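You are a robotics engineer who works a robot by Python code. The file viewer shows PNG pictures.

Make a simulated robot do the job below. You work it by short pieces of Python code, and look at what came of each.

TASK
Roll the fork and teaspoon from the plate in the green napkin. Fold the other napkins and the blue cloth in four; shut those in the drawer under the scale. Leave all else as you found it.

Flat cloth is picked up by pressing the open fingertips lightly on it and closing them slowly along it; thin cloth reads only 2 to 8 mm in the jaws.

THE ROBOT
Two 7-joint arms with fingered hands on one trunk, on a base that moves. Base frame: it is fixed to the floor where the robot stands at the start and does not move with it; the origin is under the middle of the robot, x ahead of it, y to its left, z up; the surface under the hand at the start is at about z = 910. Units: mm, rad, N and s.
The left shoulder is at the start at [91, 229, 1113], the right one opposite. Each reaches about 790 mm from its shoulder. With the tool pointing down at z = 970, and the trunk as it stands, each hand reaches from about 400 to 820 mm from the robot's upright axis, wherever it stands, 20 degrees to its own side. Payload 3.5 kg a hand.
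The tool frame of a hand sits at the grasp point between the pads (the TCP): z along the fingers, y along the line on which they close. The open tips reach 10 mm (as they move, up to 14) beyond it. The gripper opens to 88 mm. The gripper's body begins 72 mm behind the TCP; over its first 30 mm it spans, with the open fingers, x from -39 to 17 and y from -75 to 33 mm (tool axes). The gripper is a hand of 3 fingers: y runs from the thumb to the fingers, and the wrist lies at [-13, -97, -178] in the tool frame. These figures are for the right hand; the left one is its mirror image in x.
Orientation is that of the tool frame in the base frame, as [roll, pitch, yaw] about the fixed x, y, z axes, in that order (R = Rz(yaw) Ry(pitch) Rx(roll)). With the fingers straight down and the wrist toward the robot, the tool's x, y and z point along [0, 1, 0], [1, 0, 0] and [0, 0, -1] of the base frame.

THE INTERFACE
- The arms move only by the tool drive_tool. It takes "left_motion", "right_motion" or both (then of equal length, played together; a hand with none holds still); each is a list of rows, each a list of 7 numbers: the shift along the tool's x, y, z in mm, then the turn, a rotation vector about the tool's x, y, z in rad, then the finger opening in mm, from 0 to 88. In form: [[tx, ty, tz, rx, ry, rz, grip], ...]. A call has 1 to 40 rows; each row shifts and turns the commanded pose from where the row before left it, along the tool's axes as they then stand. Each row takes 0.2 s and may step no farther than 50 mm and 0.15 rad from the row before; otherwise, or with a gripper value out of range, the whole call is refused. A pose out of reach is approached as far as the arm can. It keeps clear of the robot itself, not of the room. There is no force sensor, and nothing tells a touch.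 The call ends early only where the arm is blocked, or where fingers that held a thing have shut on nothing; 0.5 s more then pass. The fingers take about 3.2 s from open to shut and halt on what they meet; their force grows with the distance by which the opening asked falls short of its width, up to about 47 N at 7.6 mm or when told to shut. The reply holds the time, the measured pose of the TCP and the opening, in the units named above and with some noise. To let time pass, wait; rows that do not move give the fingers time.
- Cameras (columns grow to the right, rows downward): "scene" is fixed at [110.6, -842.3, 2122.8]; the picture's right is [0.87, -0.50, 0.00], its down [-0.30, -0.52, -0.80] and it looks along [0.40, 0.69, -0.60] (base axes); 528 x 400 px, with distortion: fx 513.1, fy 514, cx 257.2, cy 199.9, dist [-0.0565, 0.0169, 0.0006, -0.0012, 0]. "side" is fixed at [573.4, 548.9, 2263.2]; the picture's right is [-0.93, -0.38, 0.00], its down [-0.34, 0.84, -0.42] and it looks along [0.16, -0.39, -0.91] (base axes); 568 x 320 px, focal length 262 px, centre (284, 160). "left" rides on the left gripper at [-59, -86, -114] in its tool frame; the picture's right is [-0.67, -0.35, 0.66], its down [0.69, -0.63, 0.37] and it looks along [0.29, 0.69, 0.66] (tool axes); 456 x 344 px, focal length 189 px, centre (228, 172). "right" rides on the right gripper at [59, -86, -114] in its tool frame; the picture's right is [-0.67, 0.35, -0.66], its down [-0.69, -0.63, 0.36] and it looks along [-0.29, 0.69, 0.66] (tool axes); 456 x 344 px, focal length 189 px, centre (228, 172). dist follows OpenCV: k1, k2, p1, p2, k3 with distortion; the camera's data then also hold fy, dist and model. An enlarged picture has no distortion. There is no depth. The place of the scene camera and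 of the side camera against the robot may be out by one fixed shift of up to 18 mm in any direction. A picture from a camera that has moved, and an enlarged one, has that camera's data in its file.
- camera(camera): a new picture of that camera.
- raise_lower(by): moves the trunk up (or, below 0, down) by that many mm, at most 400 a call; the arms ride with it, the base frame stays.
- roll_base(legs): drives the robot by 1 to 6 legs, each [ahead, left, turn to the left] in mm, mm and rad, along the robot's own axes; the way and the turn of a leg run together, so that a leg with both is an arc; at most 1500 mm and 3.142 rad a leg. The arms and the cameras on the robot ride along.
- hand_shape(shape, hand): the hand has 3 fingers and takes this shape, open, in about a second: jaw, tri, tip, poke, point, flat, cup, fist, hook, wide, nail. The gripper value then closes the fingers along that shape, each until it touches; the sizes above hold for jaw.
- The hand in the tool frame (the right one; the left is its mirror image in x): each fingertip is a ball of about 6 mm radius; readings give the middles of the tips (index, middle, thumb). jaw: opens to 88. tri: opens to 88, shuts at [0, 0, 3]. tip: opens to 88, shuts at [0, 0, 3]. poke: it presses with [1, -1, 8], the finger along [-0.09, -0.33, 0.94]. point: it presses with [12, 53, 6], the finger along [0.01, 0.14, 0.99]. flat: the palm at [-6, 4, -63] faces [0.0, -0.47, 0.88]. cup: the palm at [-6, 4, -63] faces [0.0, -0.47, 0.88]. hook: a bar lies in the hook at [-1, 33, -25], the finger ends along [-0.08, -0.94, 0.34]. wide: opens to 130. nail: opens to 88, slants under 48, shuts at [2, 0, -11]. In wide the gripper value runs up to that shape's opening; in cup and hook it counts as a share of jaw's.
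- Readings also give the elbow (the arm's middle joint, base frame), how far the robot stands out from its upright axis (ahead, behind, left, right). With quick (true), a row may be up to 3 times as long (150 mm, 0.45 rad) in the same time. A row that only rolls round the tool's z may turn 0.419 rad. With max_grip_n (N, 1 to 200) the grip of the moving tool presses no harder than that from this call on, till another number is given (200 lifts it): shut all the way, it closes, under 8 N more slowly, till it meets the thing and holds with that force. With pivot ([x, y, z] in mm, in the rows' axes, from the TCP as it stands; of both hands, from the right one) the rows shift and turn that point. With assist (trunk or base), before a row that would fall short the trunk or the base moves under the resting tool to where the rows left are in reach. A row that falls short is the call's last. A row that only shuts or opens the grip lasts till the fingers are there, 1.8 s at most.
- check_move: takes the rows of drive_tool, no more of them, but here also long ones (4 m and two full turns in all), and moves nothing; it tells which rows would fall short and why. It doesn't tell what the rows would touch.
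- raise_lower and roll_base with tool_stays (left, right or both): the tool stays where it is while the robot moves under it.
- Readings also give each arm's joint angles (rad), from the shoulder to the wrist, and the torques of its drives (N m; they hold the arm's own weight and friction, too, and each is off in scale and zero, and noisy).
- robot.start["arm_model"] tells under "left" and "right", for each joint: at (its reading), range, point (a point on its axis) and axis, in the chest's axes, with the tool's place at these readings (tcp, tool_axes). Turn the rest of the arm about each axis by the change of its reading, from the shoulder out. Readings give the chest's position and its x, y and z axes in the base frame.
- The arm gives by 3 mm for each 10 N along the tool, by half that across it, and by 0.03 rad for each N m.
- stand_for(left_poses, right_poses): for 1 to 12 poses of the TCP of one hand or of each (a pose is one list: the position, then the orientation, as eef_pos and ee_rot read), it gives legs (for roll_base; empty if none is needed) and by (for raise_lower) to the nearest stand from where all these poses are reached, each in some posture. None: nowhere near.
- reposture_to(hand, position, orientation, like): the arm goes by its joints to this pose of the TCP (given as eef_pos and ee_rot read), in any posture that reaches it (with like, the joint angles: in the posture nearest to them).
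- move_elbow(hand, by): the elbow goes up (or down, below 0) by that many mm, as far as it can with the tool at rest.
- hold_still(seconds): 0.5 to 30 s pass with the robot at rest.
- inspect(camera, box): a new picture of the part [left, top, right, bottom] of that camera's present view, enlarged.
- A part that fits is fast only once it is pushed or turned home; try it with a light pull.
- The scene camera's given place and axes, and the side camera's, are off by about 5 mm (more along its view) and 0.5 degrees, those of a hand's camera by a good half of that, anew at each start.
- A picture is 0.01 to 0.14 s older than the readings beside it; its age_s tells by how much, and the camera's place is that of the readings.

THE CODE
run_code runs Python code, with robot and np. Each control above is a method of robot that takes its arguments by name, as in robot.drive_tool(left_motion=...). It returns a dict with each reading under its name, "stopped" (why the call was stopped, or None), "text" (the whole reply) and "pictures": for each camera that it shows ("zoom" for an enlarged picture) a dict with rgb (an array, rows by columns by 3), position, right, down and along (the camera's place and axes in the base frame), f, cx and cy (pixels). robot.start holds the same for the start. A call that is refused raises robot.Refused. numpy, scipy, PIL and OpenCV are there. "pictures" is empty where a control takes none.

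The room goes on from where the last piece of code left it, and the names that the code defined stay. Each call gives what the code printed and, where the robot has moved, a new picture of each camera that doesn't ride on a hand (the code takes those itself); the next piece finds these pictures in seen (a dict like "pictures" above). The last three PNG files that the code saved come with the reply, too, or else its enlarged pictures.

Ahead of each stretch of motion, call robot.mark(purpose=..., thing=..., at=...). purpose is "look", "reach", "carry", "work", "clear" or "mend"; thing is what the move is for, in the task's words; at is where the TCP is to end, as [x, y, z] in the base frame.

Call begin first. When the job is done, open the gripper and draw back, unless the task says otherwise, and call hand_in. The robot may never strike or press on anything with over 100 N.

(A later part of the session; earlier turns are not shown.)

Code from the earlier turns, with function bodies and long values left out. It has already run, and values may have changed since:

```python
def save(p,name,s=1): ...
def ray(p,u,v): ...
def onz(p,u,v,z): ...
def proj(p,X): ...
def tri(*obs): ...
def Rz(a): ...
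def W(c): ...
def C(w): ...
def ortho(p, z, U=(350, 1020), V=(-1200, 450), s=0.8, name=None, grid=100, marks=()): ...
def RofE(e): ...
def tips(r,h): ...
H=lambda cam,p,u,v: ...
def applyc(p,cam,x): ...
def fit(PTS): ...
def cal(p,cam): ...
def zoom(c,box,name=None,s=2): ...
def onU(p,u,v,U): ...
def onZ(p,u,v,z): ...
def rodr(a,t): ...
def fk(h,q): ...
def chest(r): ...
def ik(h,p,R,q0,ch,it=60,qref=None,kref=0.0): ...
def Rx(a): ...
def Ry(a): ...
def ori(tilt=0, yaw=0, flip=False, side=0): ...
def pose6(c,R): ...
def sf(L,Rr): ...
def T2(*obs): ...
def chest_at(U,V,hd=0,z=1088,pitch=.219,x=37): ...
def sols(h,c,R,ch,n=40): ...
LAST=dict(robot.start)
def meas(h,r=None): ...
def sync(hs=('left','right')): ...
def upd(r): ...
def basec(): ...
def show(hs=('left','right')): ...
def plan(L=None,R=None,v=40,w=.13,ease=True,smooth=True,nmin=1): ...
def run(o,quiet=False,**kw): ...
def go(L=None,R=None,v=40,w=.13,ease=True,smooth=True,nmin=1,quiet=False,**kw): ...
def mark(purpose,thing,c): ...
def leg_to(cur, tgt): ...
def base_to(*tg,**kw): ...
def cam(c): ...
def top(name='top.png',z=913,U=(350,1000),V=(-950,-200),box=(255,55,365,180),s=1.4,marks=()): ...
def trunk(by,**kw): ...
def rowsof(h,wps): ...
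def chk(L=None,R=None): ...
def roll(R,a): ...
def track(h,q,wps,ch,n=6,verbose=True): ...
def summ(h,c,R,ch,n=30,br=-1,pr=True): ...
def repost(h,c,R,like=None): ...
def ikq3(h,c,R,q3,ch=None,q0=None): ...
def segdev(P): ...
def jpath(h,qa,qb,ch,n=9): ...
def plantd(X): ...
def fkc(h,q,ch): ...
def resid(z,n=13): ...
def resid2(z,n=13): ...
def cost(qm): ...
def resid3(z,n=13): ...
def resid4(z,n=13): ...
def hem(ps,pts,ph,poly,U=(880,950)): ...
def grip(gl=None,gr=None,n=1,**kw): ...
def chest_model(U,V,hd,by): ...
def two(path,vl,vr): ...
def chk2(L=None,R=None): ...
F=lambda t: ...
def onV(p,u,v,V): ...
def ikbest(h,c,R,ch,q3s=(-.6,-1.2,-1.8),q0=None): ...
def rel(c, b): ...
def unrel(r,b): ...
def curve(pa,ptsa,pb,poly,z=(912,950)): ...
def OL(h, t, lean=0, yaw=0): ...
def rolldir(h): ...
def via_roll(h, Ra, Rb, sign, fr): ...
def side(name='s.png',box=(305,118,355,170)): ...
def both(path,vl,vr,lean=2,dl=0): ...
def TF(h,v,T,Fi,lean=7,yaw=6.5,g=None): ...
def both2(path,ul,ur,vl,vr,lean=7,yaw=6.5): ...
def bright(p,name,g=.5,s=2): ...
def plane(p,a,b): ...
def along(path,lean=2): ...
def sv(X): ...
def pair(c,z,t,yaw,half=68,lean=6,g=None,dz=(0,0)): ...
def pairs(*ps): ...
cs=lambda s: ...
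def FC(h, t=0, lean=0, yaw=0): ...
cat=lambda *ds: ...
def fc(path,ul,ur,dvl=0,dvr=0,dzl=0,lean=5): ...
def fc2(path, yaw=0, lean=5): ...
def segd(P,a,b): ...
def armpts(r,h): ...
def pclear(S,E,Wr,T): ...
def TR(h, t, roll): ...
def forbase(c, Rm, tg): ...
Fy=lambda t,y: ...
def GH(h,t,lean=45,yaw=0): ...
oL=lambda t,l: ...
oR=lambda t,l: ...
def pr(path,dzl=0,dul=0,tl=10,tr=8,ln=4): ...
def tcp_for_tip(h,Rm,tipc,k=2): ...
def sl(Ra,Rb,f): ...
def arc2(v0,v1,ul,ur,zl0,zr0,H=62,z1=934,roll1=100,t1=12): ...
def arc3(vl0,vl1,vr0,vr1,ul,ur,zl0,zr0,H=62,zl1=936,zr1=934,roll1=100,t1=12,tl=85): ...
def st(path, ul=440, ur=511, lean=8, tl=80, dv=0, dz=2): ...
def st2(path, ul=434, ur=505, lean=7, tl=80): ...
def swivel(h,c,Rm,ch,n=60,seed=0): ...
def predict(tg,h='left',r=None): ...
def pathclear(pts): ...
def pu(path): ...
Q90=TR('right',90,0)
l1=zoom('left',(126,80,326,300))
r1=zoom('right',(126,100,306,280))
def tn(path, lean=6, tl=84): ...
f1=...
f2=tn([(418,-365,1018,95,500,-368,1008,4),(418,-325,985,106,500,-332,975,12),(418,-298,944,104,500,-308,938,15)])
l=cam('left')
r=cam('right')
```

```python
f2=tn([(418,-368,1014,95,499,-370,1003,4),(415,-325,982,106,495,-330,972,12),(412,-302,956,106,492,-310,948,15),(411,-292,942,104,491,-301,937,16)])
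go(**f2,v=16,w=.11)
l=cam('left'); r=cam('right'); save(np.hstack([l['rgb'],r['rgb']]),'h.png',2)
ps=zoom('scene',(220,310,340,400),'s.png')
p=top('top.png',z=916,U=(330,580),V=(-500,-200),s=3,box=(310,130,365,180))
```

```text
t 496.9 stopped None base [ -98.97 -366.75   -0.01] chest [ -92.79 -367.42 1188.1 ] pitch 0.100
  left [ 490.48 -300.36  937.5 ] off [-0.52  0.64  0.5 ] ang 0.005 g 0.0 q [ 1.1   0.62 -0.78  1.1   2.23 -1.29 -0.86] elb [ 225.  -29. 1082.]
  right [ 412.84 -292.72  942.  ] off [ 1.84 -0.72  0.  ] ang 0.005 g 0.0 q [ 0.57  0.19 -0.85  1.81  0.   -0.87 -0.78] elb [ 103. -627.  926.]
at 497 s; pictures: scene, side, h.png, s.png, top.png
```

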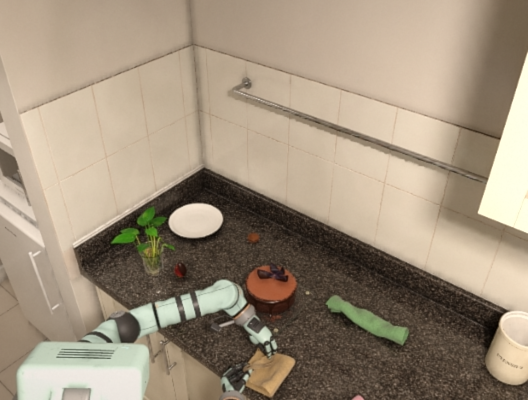

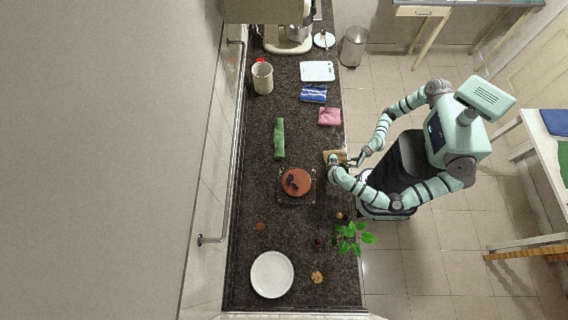

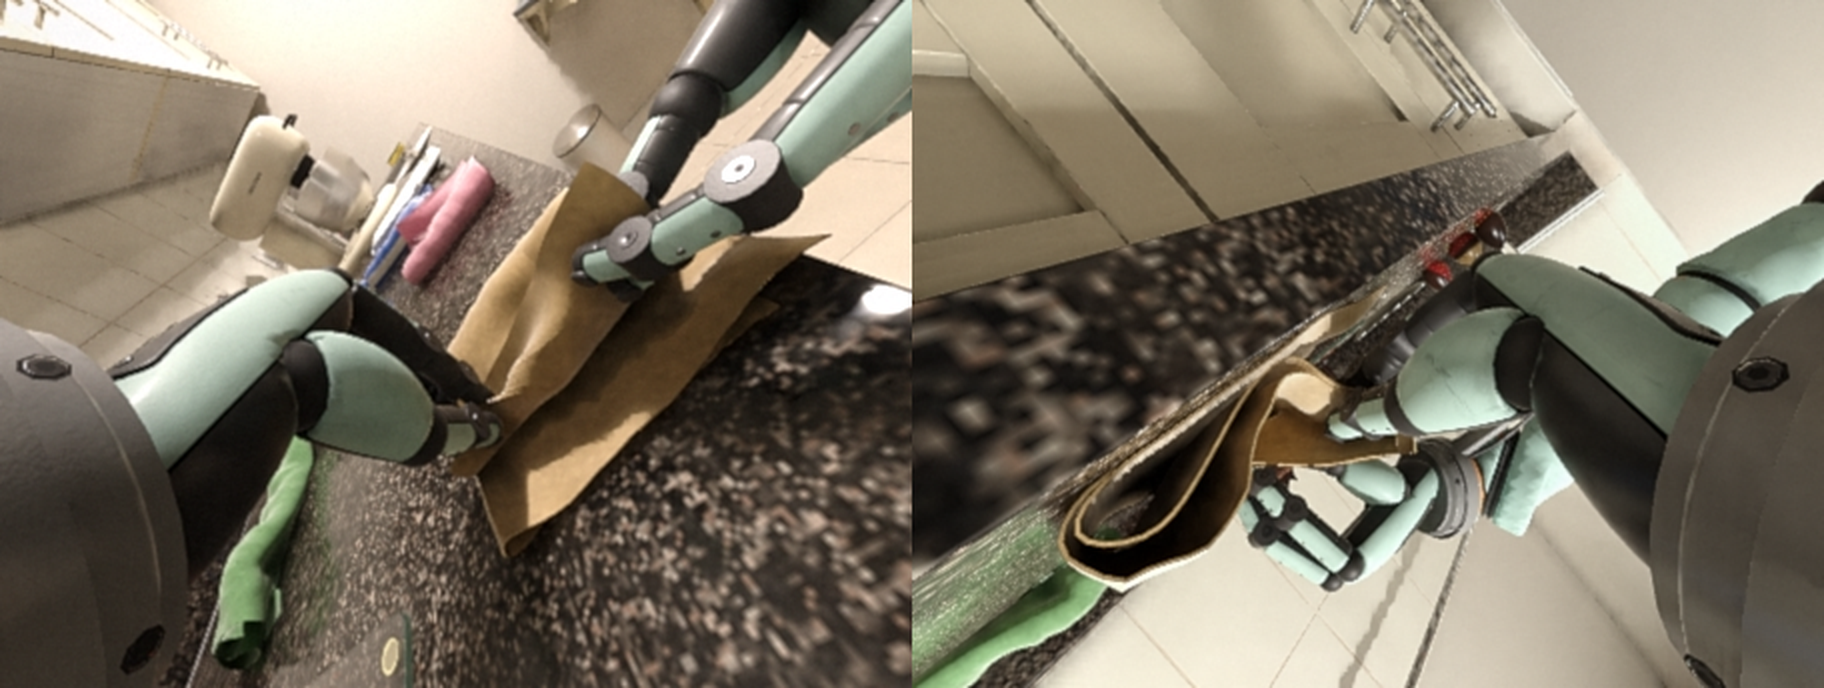

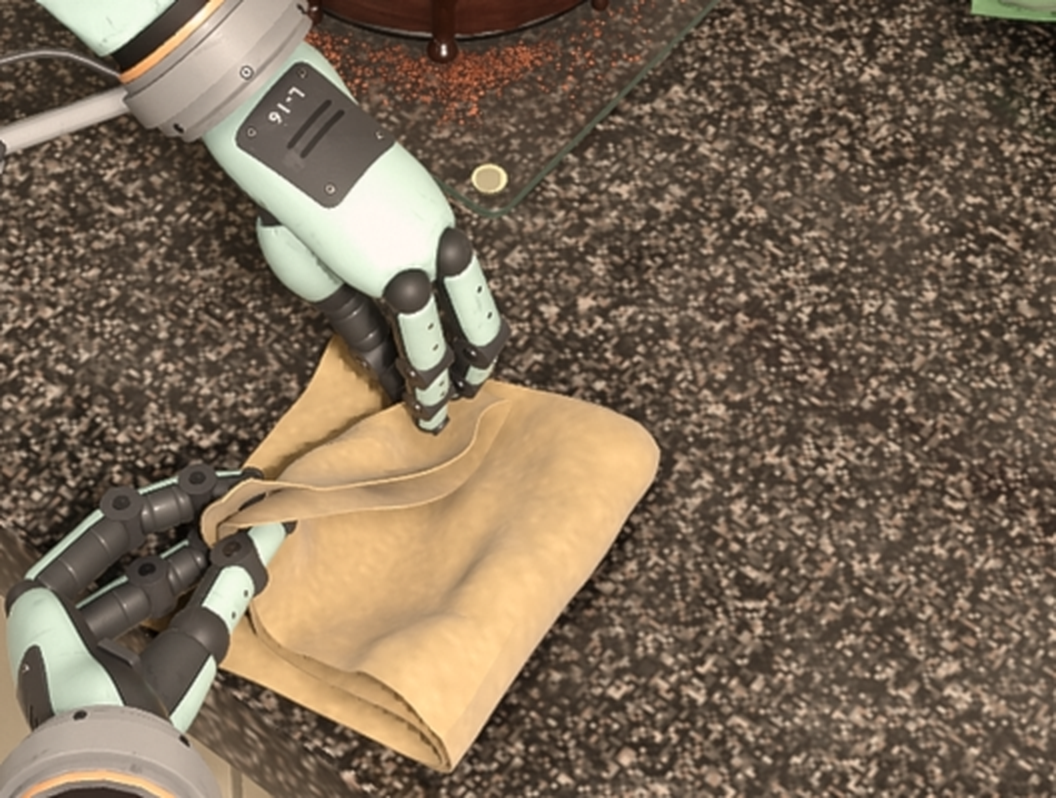

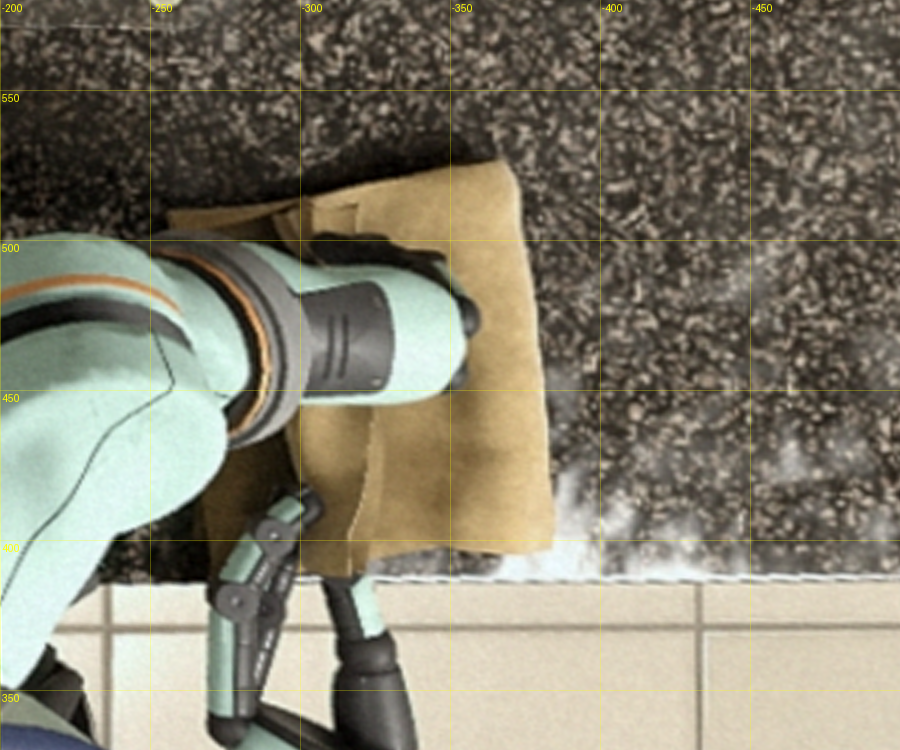

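```python
mark('clear','tan napkin',(385,-292,960))
go(R=[((411,-290,944),TR('right',84,100),30)],L=[((491,-299,942),oL(12,6),30)],nmin=6,quiet=True,max_grip_n=10)
go(R=[((388,-289,958),TR('right',82,98),36)],L=[((489,-297,968),oL(10,6),36)],v=10)
l=cam('left'); r=cam('right'); save(np.hstack([l['rgb'],r['rgb']]),'h.png',2)
ps=zoom('scene',(220,310,340,400),'s.png')
p=top('top.png',z=916,U=(330,580),V=(-500,-200),s=3,box=(310,130,365,180))
```

```text
t 499.7 stopped None base [ -98.97 -366.75   -0.01] chest [ -92.85 -367.29 1188.1 ] pitch 0.100
  left [ 488.76 -296.48  968.2 ] off [-0.24  0.52  0.2 ] ang 0.008 g 34.8 q [ 1.18  0.66 -0.83  1.18  2.19 -1.34 -0.7 ] elb [ 233.  -23. 1109.]
  right [ 389.56 -289.42  958.2 ] off [ 1.56 -0.42  0.2 ] ang 0.002 g 35.4 q [ 0.5   0.16 -0.84  1.91 -0.   -0.9  -0.74] elb [  85. -622.  916.]
at 500 s; pictures: scene, side, h.png, s.png, top.png
```

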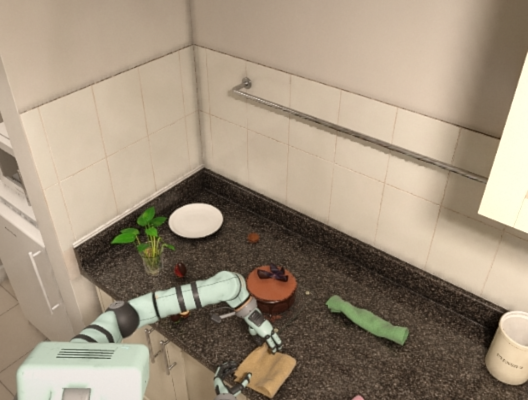

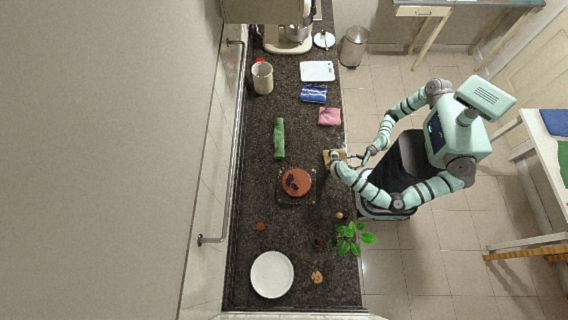

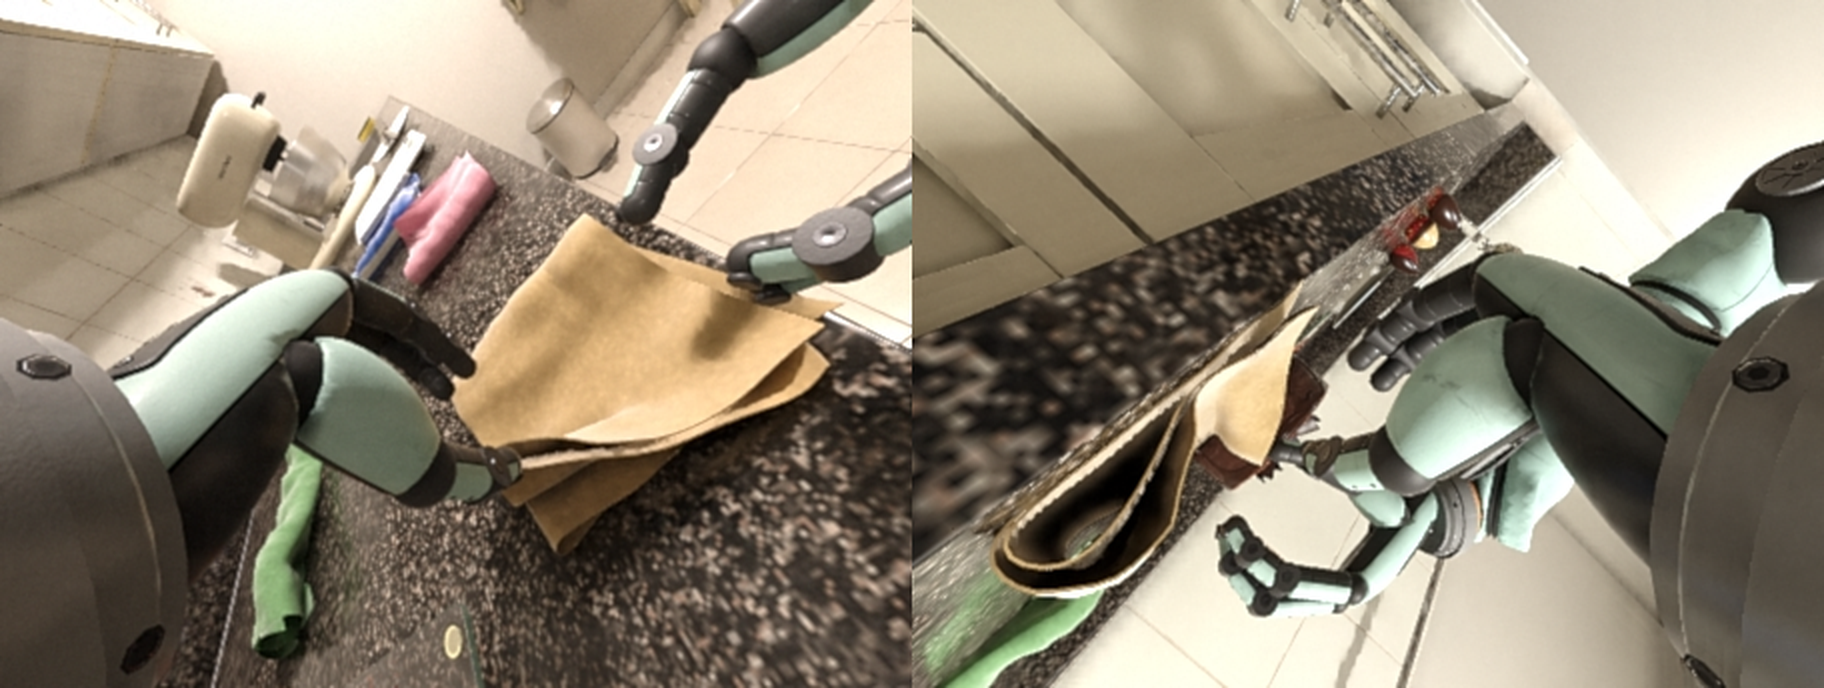

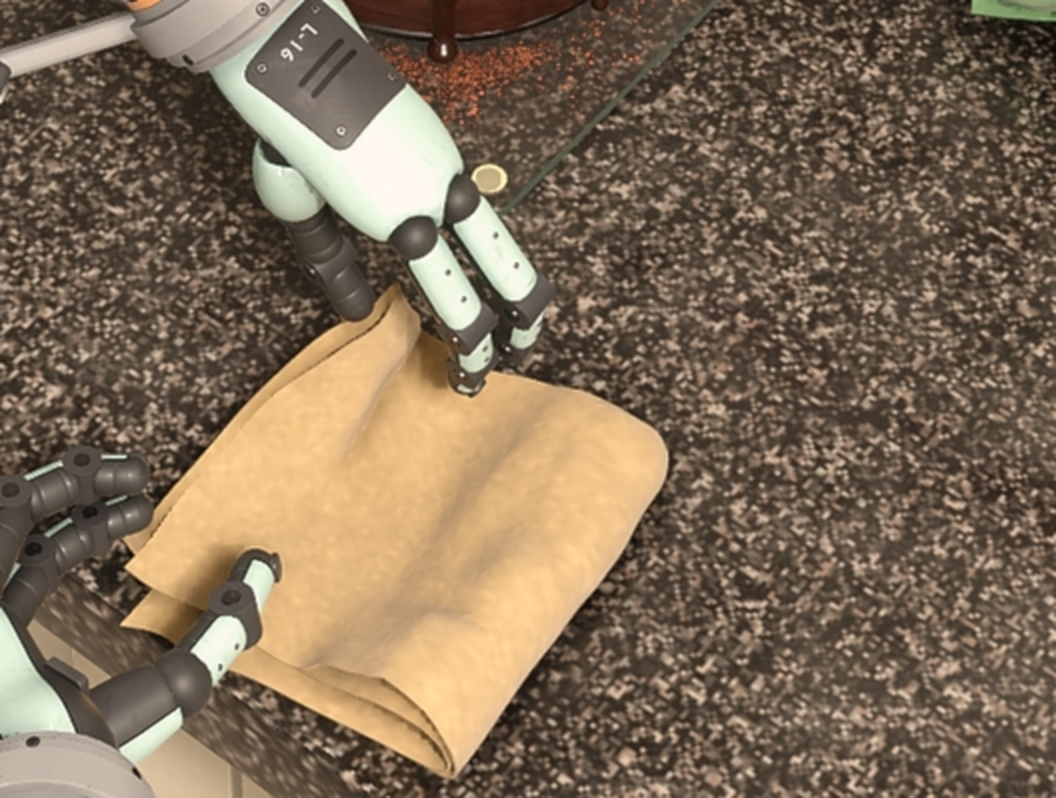

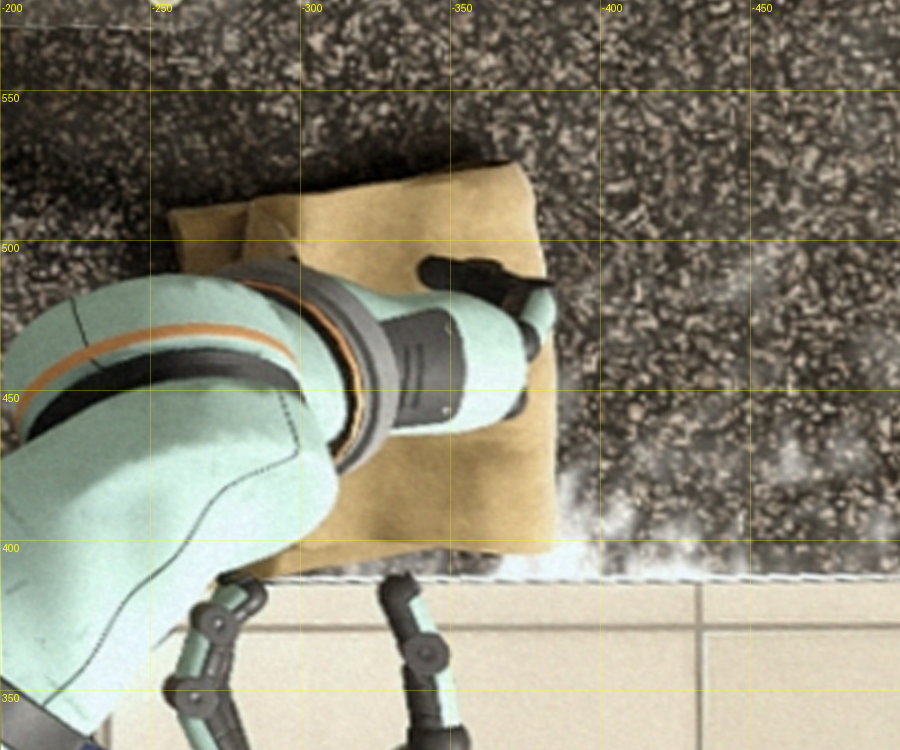

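```python
TB=(-170,-840,0)
cRr,_=forbase((245,-1050,850),TR('right',75,0),TB); cLl,_=forbase((340,-640,1040),TR('left',25,10),TB); print(cRr,cLl)
mv=dict(R=[((355,-310,975),TR('right',82,85),40),((320,-450,930),TR('right',78,40),40),(cRr,TR('right',75,0),40)],
        L=[((487,-292,1005),oL(8,6),40),((455,-240,1040),TR('left',15,55),40),(cLl,TR('left',25,10),40)])
print(chk2(**mv))
for h,k in (('left','L'),('right','R')): print(track(h,LAST[h+'_joint angles'],mv[k],chest(LAST))[1:])
```

```text
[ 314.56 -579.65  850.  ] [ 412.42 -170.33 1040.  ]
True
   left [ 487 -292 1005] [ 1.26  0.7  -0.85  1.19  2.22 -1.4  -0.62] err 0 0.00 elb [ 239.  -21. 1132.] wr [ 481. -171. 1168.]
   left [ 455 -240 1040] [ 1.21  1.07 -0.94  1.84  1.54 -1.05  0.32] err 0 0.00 elb [ 188.   70. 1169.] wr [ 365. -153. 1200.]
   left [ 412. -170. 1040.] [ 0.91  1.22 -0.8   2.3   0.84 -1.43  1.58] err 0 0.00 elb [ 128.  117. 1140.] wr [ 253. -141. 1162.]
(np.float64(0.042393560355191096), np.float64(0.21374839368052978))
   right [ 355 -310  975] [ 0.32  0.16 -0.81  2.04 -0.15 -0.76 -0.66] err 0 0.00 elb [  33. -630.  896.] wr [ 179. -408. 1004.]
   right [ 320 -450  930] [-0.24  0.1  -0.44  2.05 -0.38  0.19 -0.46] err 0 0.00 elb [-135. -626.  893.] wr [ 132. -522.  902.]
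   right [ 315. -580.  850.] [-0.31  0.02 -0.15  1.73 -0.12  0.72 -0.28] err 0 0.00 elb [-153. -608.  897.] wr [ 118. -592.  802.]
(np.float64(0.24320130767246467), np.float64(0.4205134165039612))
at 500 s; pictures: scene, side
```

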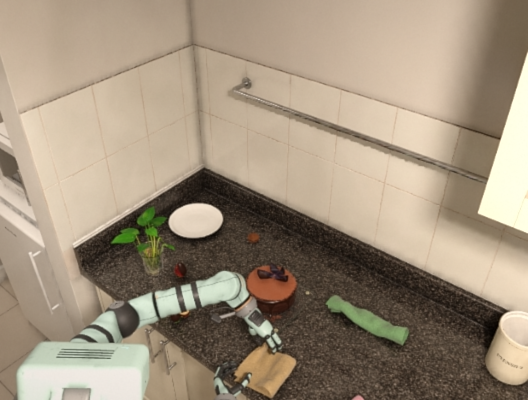

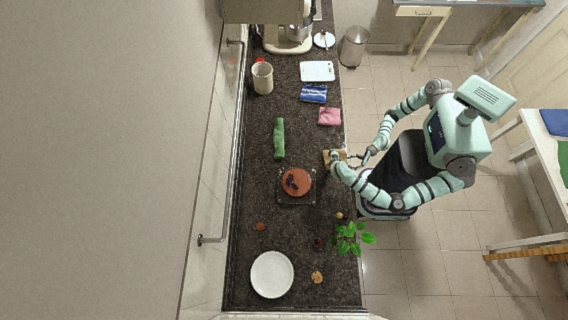

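```python
sd=zoom('side',(440,60,568,300),'s0.png')
sp=cam('side')
print('table corner',onZ(sp,521,109,750),onZ(sp,540,190,750),'leg foot',onZ(sp,465,160,0),'chair',onZ(sp,484,258,0))
cLl=np.array([412,-235,1040.])
mv['L']=[((487,-292,1005),oL(8,6),40),((455,-262,1040),TR('left',15,55),40),(cLl,TR('left',25,10),40)]
mark('reach','drawer under the scale',(385,-1050,810))
go(**mv,v=38,w=.14)
p=top('top.png',z=918,U=(330,680),V=(-900,-200),s=2,box=(290,75,365,180))
```

```text
table corner [-890.42 -802.42  750.  ] [-790.75 -213.19  750.  ] leg foot [-958.11 -759.4     0.  ] chair [-872.55  113.49    0.  ]
t 503.0 stopped None base [ -98.97 -366.75   -0.01] chest [ -94.57 -367.59 1188.3 ] pitch 0.099
  left [ 410.81 -234.59 1040.2 ] off [-1.19  0.41  0.2 ] ang 0.006 g 39.4 q [ 1.03  1.   -0.89  2.28  0.87 -1.71  1.72] elb [ 177.   68. 1117.]
  right [ 315.01 -580.06  850.1 ] off [ 0.46 -0.41  0.1 ] ang 0.006 g 39.4 q [-0.31  0.02 -0.15  1.74 -0.11  0.72 -0.28] elb [-154. -608.  898.]
at 503 s; pictures: scene, side, s0.png, top.png
```

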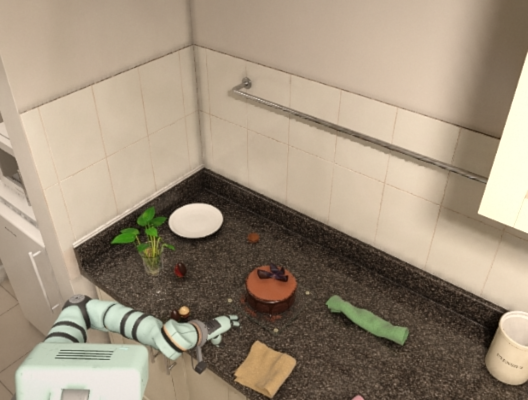

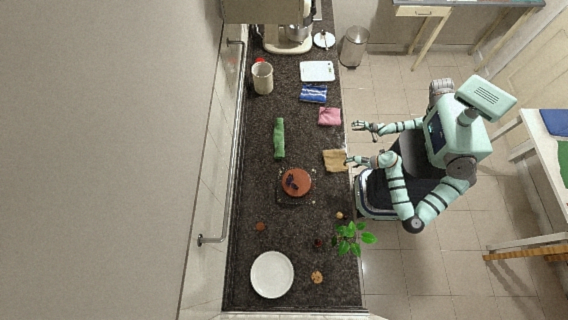

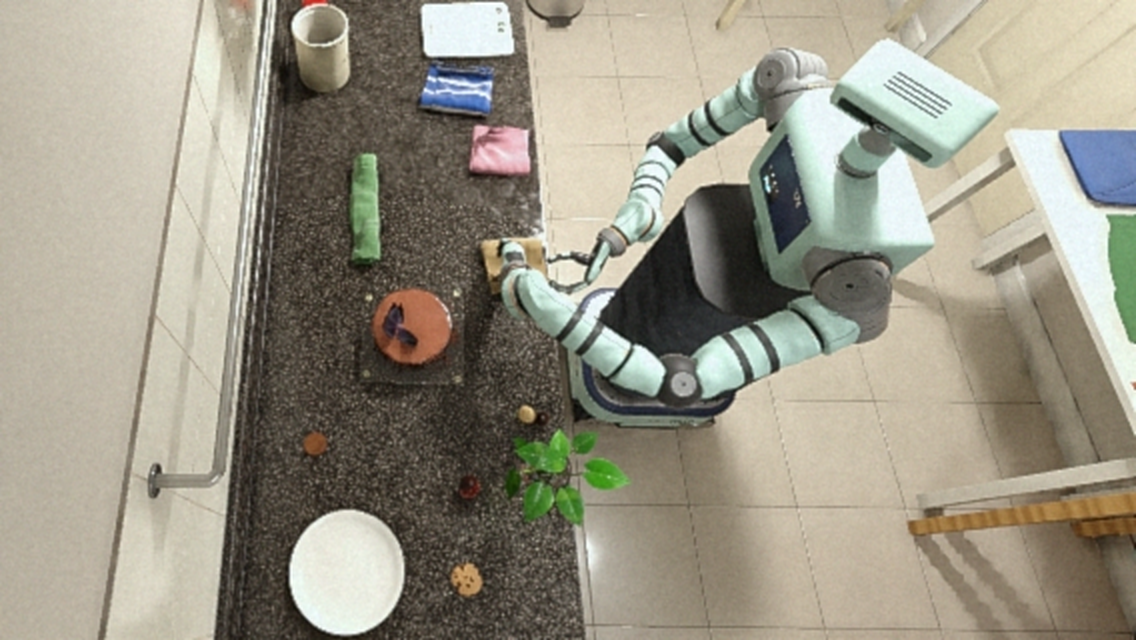

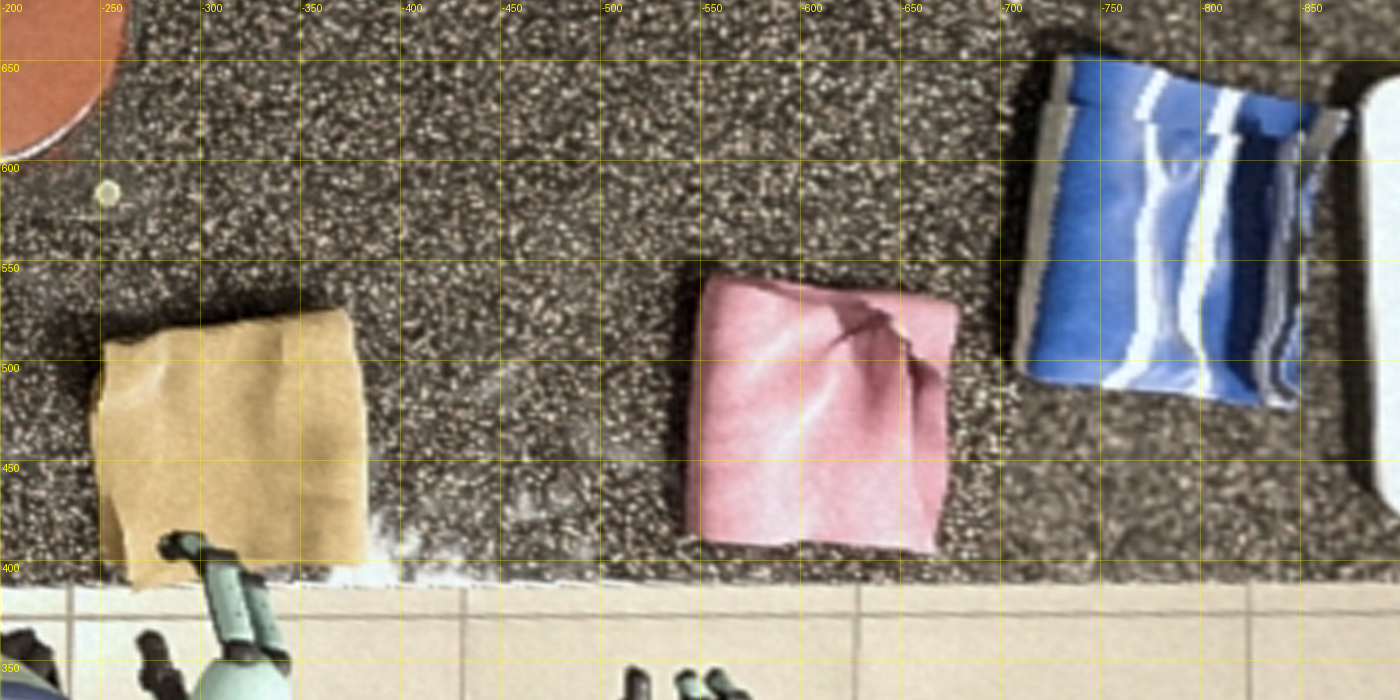

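```python
r_prev=cam('right')
base_to(TB)
l=cam('left'); r=cam('right'); save(np.hstack([bright(l['rgb']) if False else l['rgb'],r['rgb']]),'h.png',2)
save(r_prev['rgb'],'rp.png',2)
sd=zoom('side',(290,30,420,130),'s.png')
```

```text
t 506.2 stopped None base [-166.13 -839.22    0.  ] chest [-165.65 -840.48 1188.3 ] pitch 0.099
  left [ 338.8  -702.95 1040.3 ] off [0. 0. 0.] ang 0.000 g 39.4 q [ 1.03  1.   -0.89  2.28  0.88 -1.71  1.72] elb [ 103. -402. 1118.]
  right [  246.   -1049.25   849.7 ] off [0. 0. 0.] ang 0.000 g 39.4 q [-0.31  0.02 -0.15  1.74 -0.11  0.72 -0.29] elb [ -223. -1080.   898.]
at 506 s; pictures: scene, side, h.png, rp.png, s.png
```

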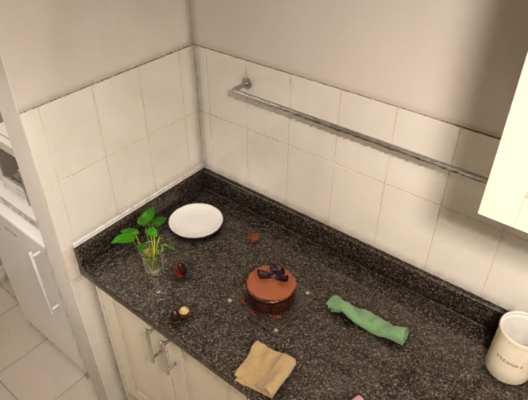

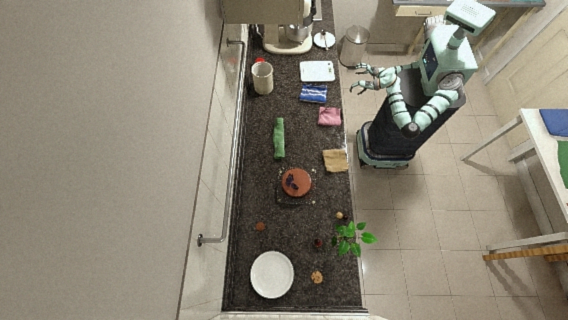

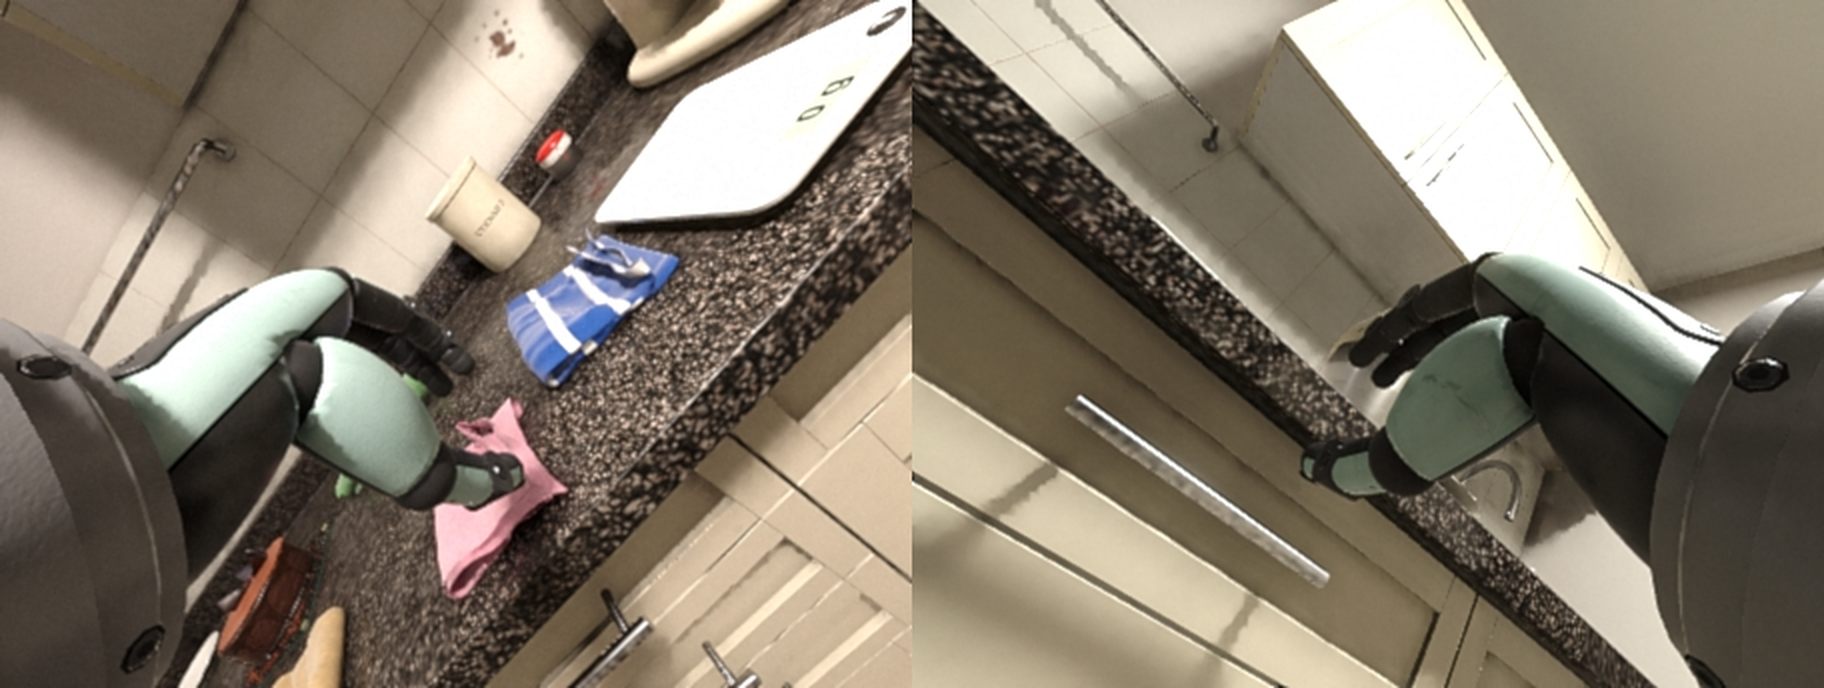

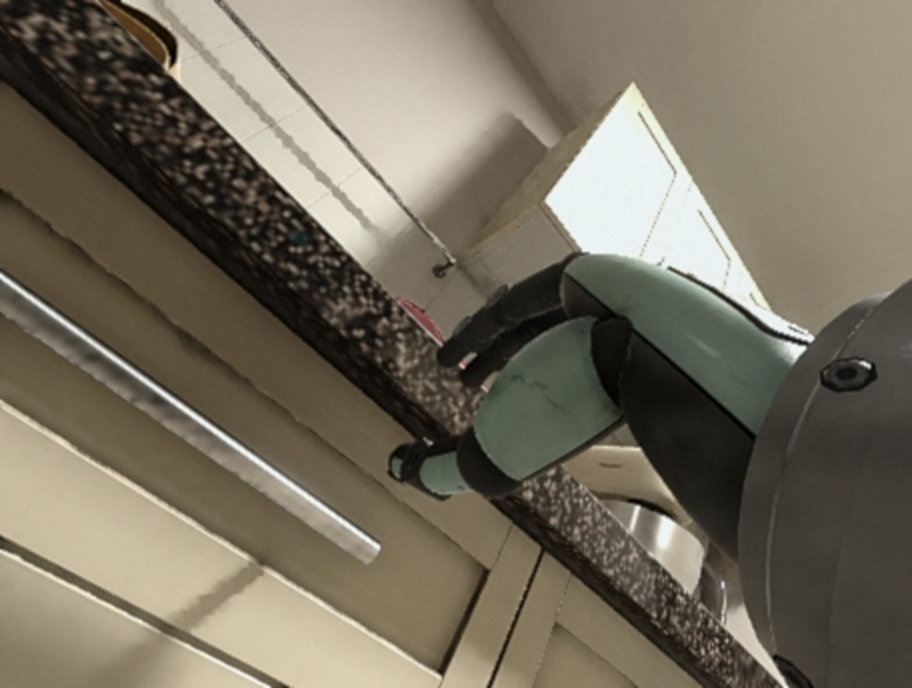

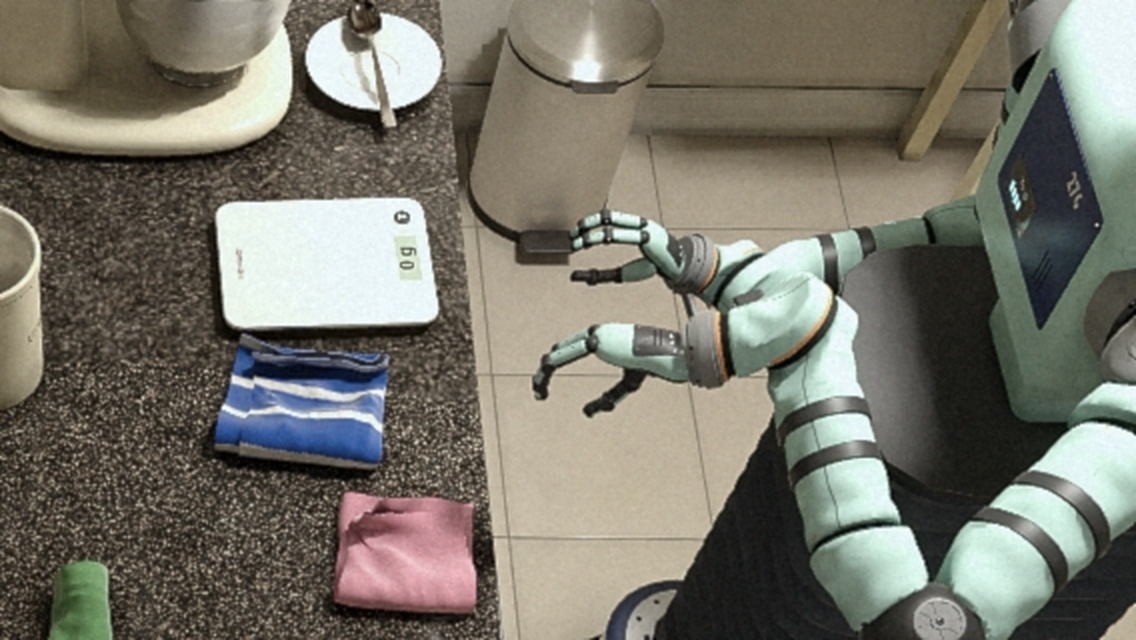

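```python
lz=zoom('left',(270,280,390,344)); rz=zoom('right',(50,170,290,344)); save(np.hstack([lz['rgb'],rz['rgb']]),'h.png',2)
X,e=T2((r_prev,374/2,553/2),(l,646/2,623/2)); print(X,e)
for U_ in (X[0]-3,X[0],X[0]+3): print(onU(r,(1072-912)/2,403/2,U_),onU(r,(1324-912)/2,581/2,U_))
print('front gaps',onU(l,732/2,437/2,405),onU(r_prev,542/2,555/2,405),onU(r,(1478-912)/2,598/2,405),onU(r,(1000-912)/2,527/2,405),onU(r,(1250-912)/2,665/2,405))
print('T',T2((l,732/2,437/2),(r_prev,544/2,552/2)))
```

```text
[ 385.23 -622.27  797.73] [2.8, 2.8]
[ 382.23 -965.89  794.62] [  382.23 -1162.78   795.37]
[ 385.23 -965.56  794.6 ] [  385.23 -1164.67   795.35]
[ 388.23 -965.23  794.57] [  388.23 -1166.56   795.34]
front gaps [ 405.   -764.73  844.2 ] [ 405.   -751.14  856.5 ] [  405.   -1336.99   858.46] [ 405.   -986.24  728.76] [  405.   -1158.64   731.2 ]
T (array([ 402.32, -758.89,  856.55]), [7.5, 7.5])
at 506 s; pictures: h.png
```

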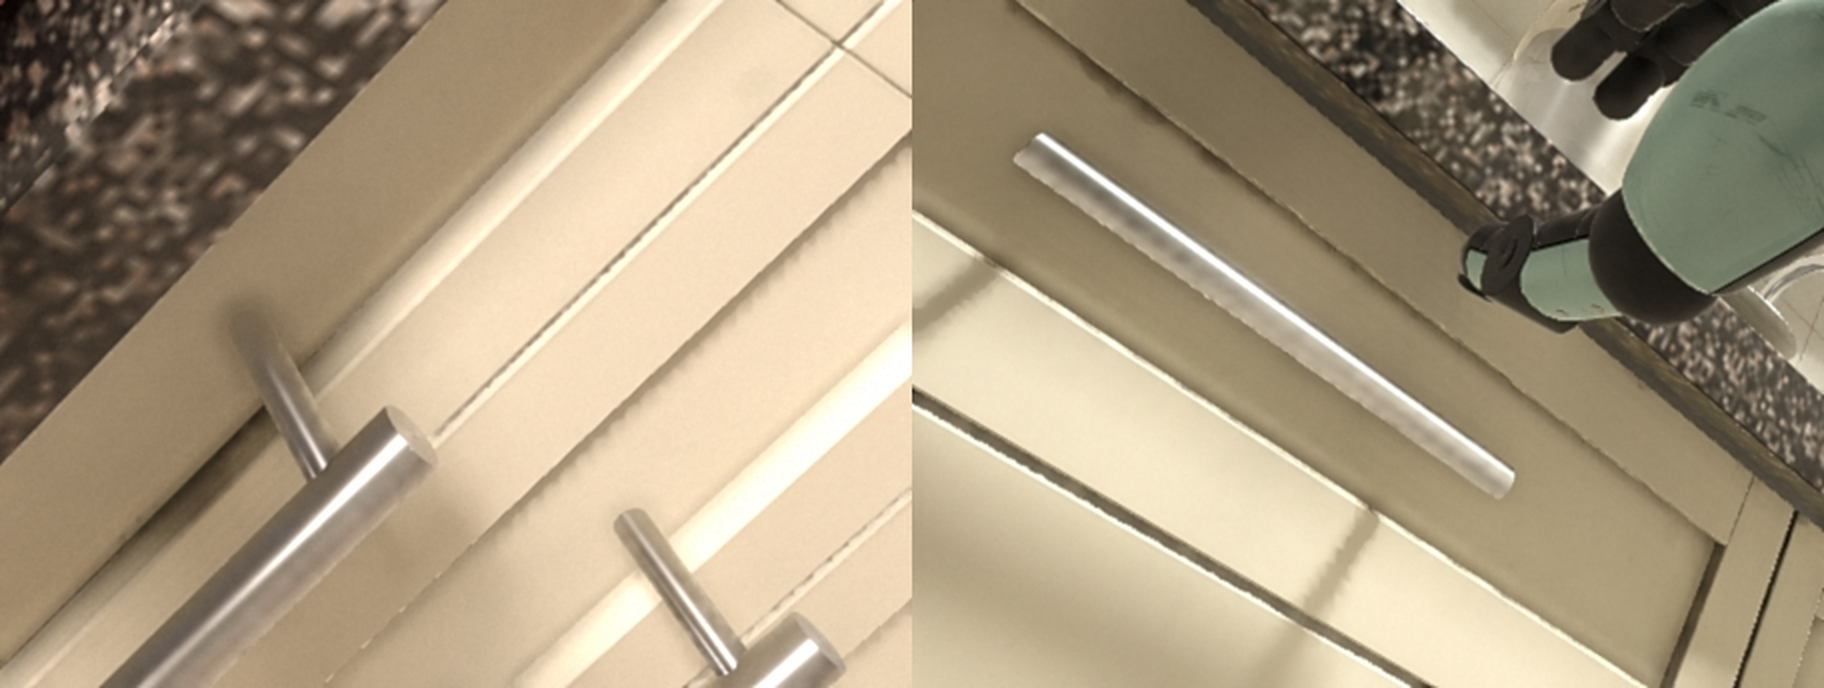

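```python
H70=TR('right',70,0)
ap=[((300,-1060,815),H70,40),((355,-1063,799),H70,40)]
print(chk2(R=ap+[((391,-1063,793),H70),((80,-1063,793),H70)]))
print(track('right',LAST['right_joint angles'],ap+[((391,-1063,793),H70),((250,-1063,793),H70),((80,-1063,793),H70)],chest(LAST))[1:])
rz0=rz
go(R=ap,v=30)
r=cam('right'); save(r['rgb'],'h.png',2)
```

```text
right hand would fall short: row 4 (row 4: the arm would meet the robot's body; short by 74.0 mm and 0.0 rad; the last pose is in reach with the trunk moved by -50.0 mm; with assist the robot looks for a place from which the rows are in reach)
right fingertips at the last pose, as now bent (base frame): [[466.0, -953.0, 815.0], [472.0, -967.0, 816.0], [451.0, -964.0, 767.0]]
False
   right [  300 -1060   815] [-0.13  0.02 -0.08  1.54 -0.07  0.64 -0.26] err 0 0.00 elb [ -169. -1086.   885.] wr [  100. -1073.   785.]
   right [  355 -1063   799] [ 0.06  0.03 -0.04  1.3  -0.07  0.7  -0.27] err 0 0.00 elb [ -109. -1089.   883.] wr [  155. -1076.   769.]
   right [  391 -1063   793] [ 0.2   0.04 -0.01  1.13 -0.07  0.75 -0.28] err 0 0.00 elb [  -68. -1089.   888.] wr [  191. -1076.   763.]
   right [  250 -1063   793] [-0.25  0.04 -0.12  1.54 -0.11  0.77 -0.28] err 0 0.00 elb [ -206. -1089.   893.] wr [   50. -1076.   763.]
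   right [   80 -1063   793] [-0.7   0.1  -0.23  1.71 -0.24  1.1  -0.36] err 0 0.00 elb [ -332. -1089.   956.] wr [ -120. -1076.   763.]
(np.float64(0.2781560658150792), np.float64(0.4195709864746928))
t 507.9 stopped None base [-166.1  -839.13    0.  ] chest [-164.92 -839.69 1188.3 ] pitch 0.099
  right [  354.86 -1062.39   798.7 ] off [-0.14  0.61 -0.3 ] ang 0.003 g 39.4 q [ 0.05  0.03 -0.04  1.32 -0.07  0.7  -0.27] elb [ -111. -1088.   883.]
at 508 s; pictures: scene, side, h.png
```

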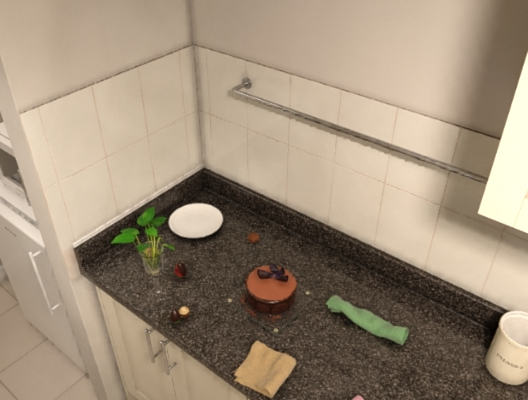

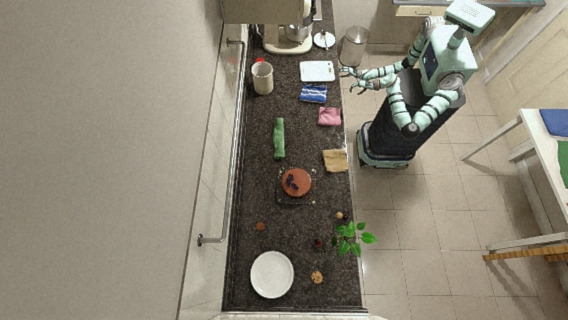

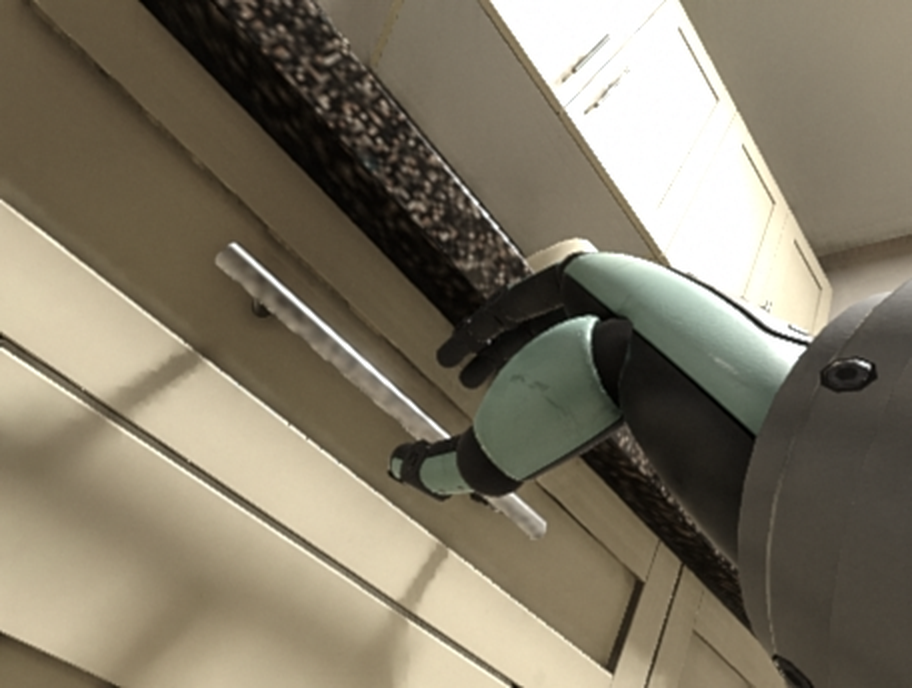

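```python
print(T2((r,224/2,252/2),(rz0,1028-912,147)),T2((r,541/2,533/2),(rz0,1507-912,487)))
print('panel corner',T2((r,643/2,582/2),(rz0,1728-912,547)),'gap top',T2((r,682/2,565/2),(rz0,1795-912,513)))
print('post foot',onZ(r,260/2,312/2,795))
for U_ in (200,170,150): print(U_,chk2(R=[((391,-1063,793),H70),((U_,-1063,793),H70)]))
```

```text
(array([ 383.24, -965.9 ,  794.6 ]), [0.4, 0.4]) (array([  386.54, -1166.67,   795.32]), [0.2, 0.2])
panel corner (array([  434.36, -1330.73,   831.36]), [0.9, 0.9]) gap top (array([  427.31, -1360.12,   864.47]), [0.6, 0.6])
post foot [ 431.91 -984.51  795.  ]
200 True
170 True
right hand would fall short: row 2 (row 2: the arm would meet the robot's body; short by 5.0 mm and 0.0 rad; the last pose is in reach with the trunk moved by -50.0 mm; with assist the robot looks for a place from which the rows are in reach)
right fingertips at the last pose, as now bent (base frame): [[531.0, -928.0, 815.0], [537.0, -942.0, 816.0], [516.0, -939.0, 768.0]]
150 False
at 508 s; pictures: scene, side
```

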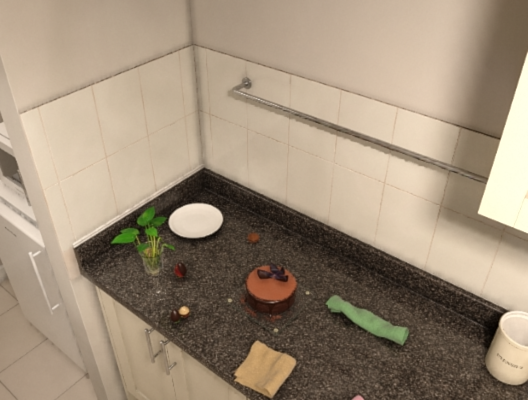

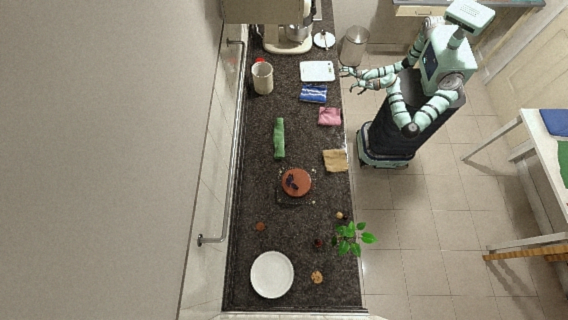

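```python
import io,contextlib
def ok(L=None,R=None):
    with contextlib.redirect_stdout(io.StringIO()) as f: v=chk2(L,R)
    return v if v else f.getvalue().split('\n')[0][:150]
for V_ in (-1090,-1115):
    for t in (70,55):
        print(V_,t,ok(R=[((393,V_,793),TR('right',t,0)),((70,V_,793),TR('right',t,0))]))
```

```text
-1090 70 True
-1090 55 True
-1115 70 True
-1115 55 True
at 508 s; pictures: scene, side
```

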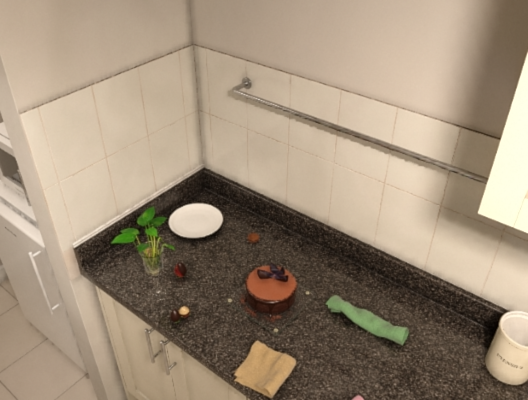

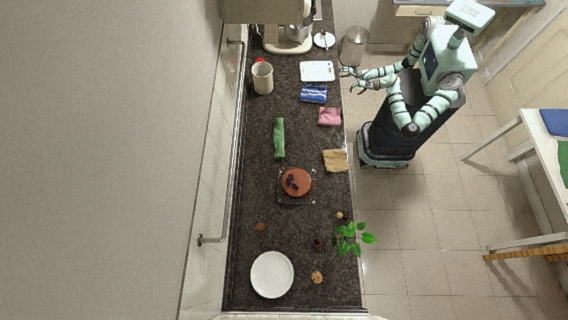

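```python
vh=-1095
go(R=[((372,-1088,796),H70,40),((392.5,vh,792.5),H70,40)],v=12,quiet=True)
grip(None,0,1,max_grip_n=40)
print(C(tips(LAST,'right')))
r=cam('right'); save(r['rgb'],'h.png',2)
```

```text
t 512.1 stopped None base [-166.   -839.16    0.  ] chest [-161.18 -840.27 1188.1 ] pitch 0.103
  right [  396.6  -1094.24   788.9 ] off [ 4.1   0.76 -3.6 ] ang 0.005 g 0.0 q [ 0.2   0.11 -0.01  1.12 -0.05  0.76 -0.22] elb [  -65. -1109.   890.]
[[  399.19 -1089.74   790.71]
 [  397.26 -1104.44   789.51]
 [  395.37 -1094.24   787.01]]
at 512 s; pictures: scene, side, h.png
```

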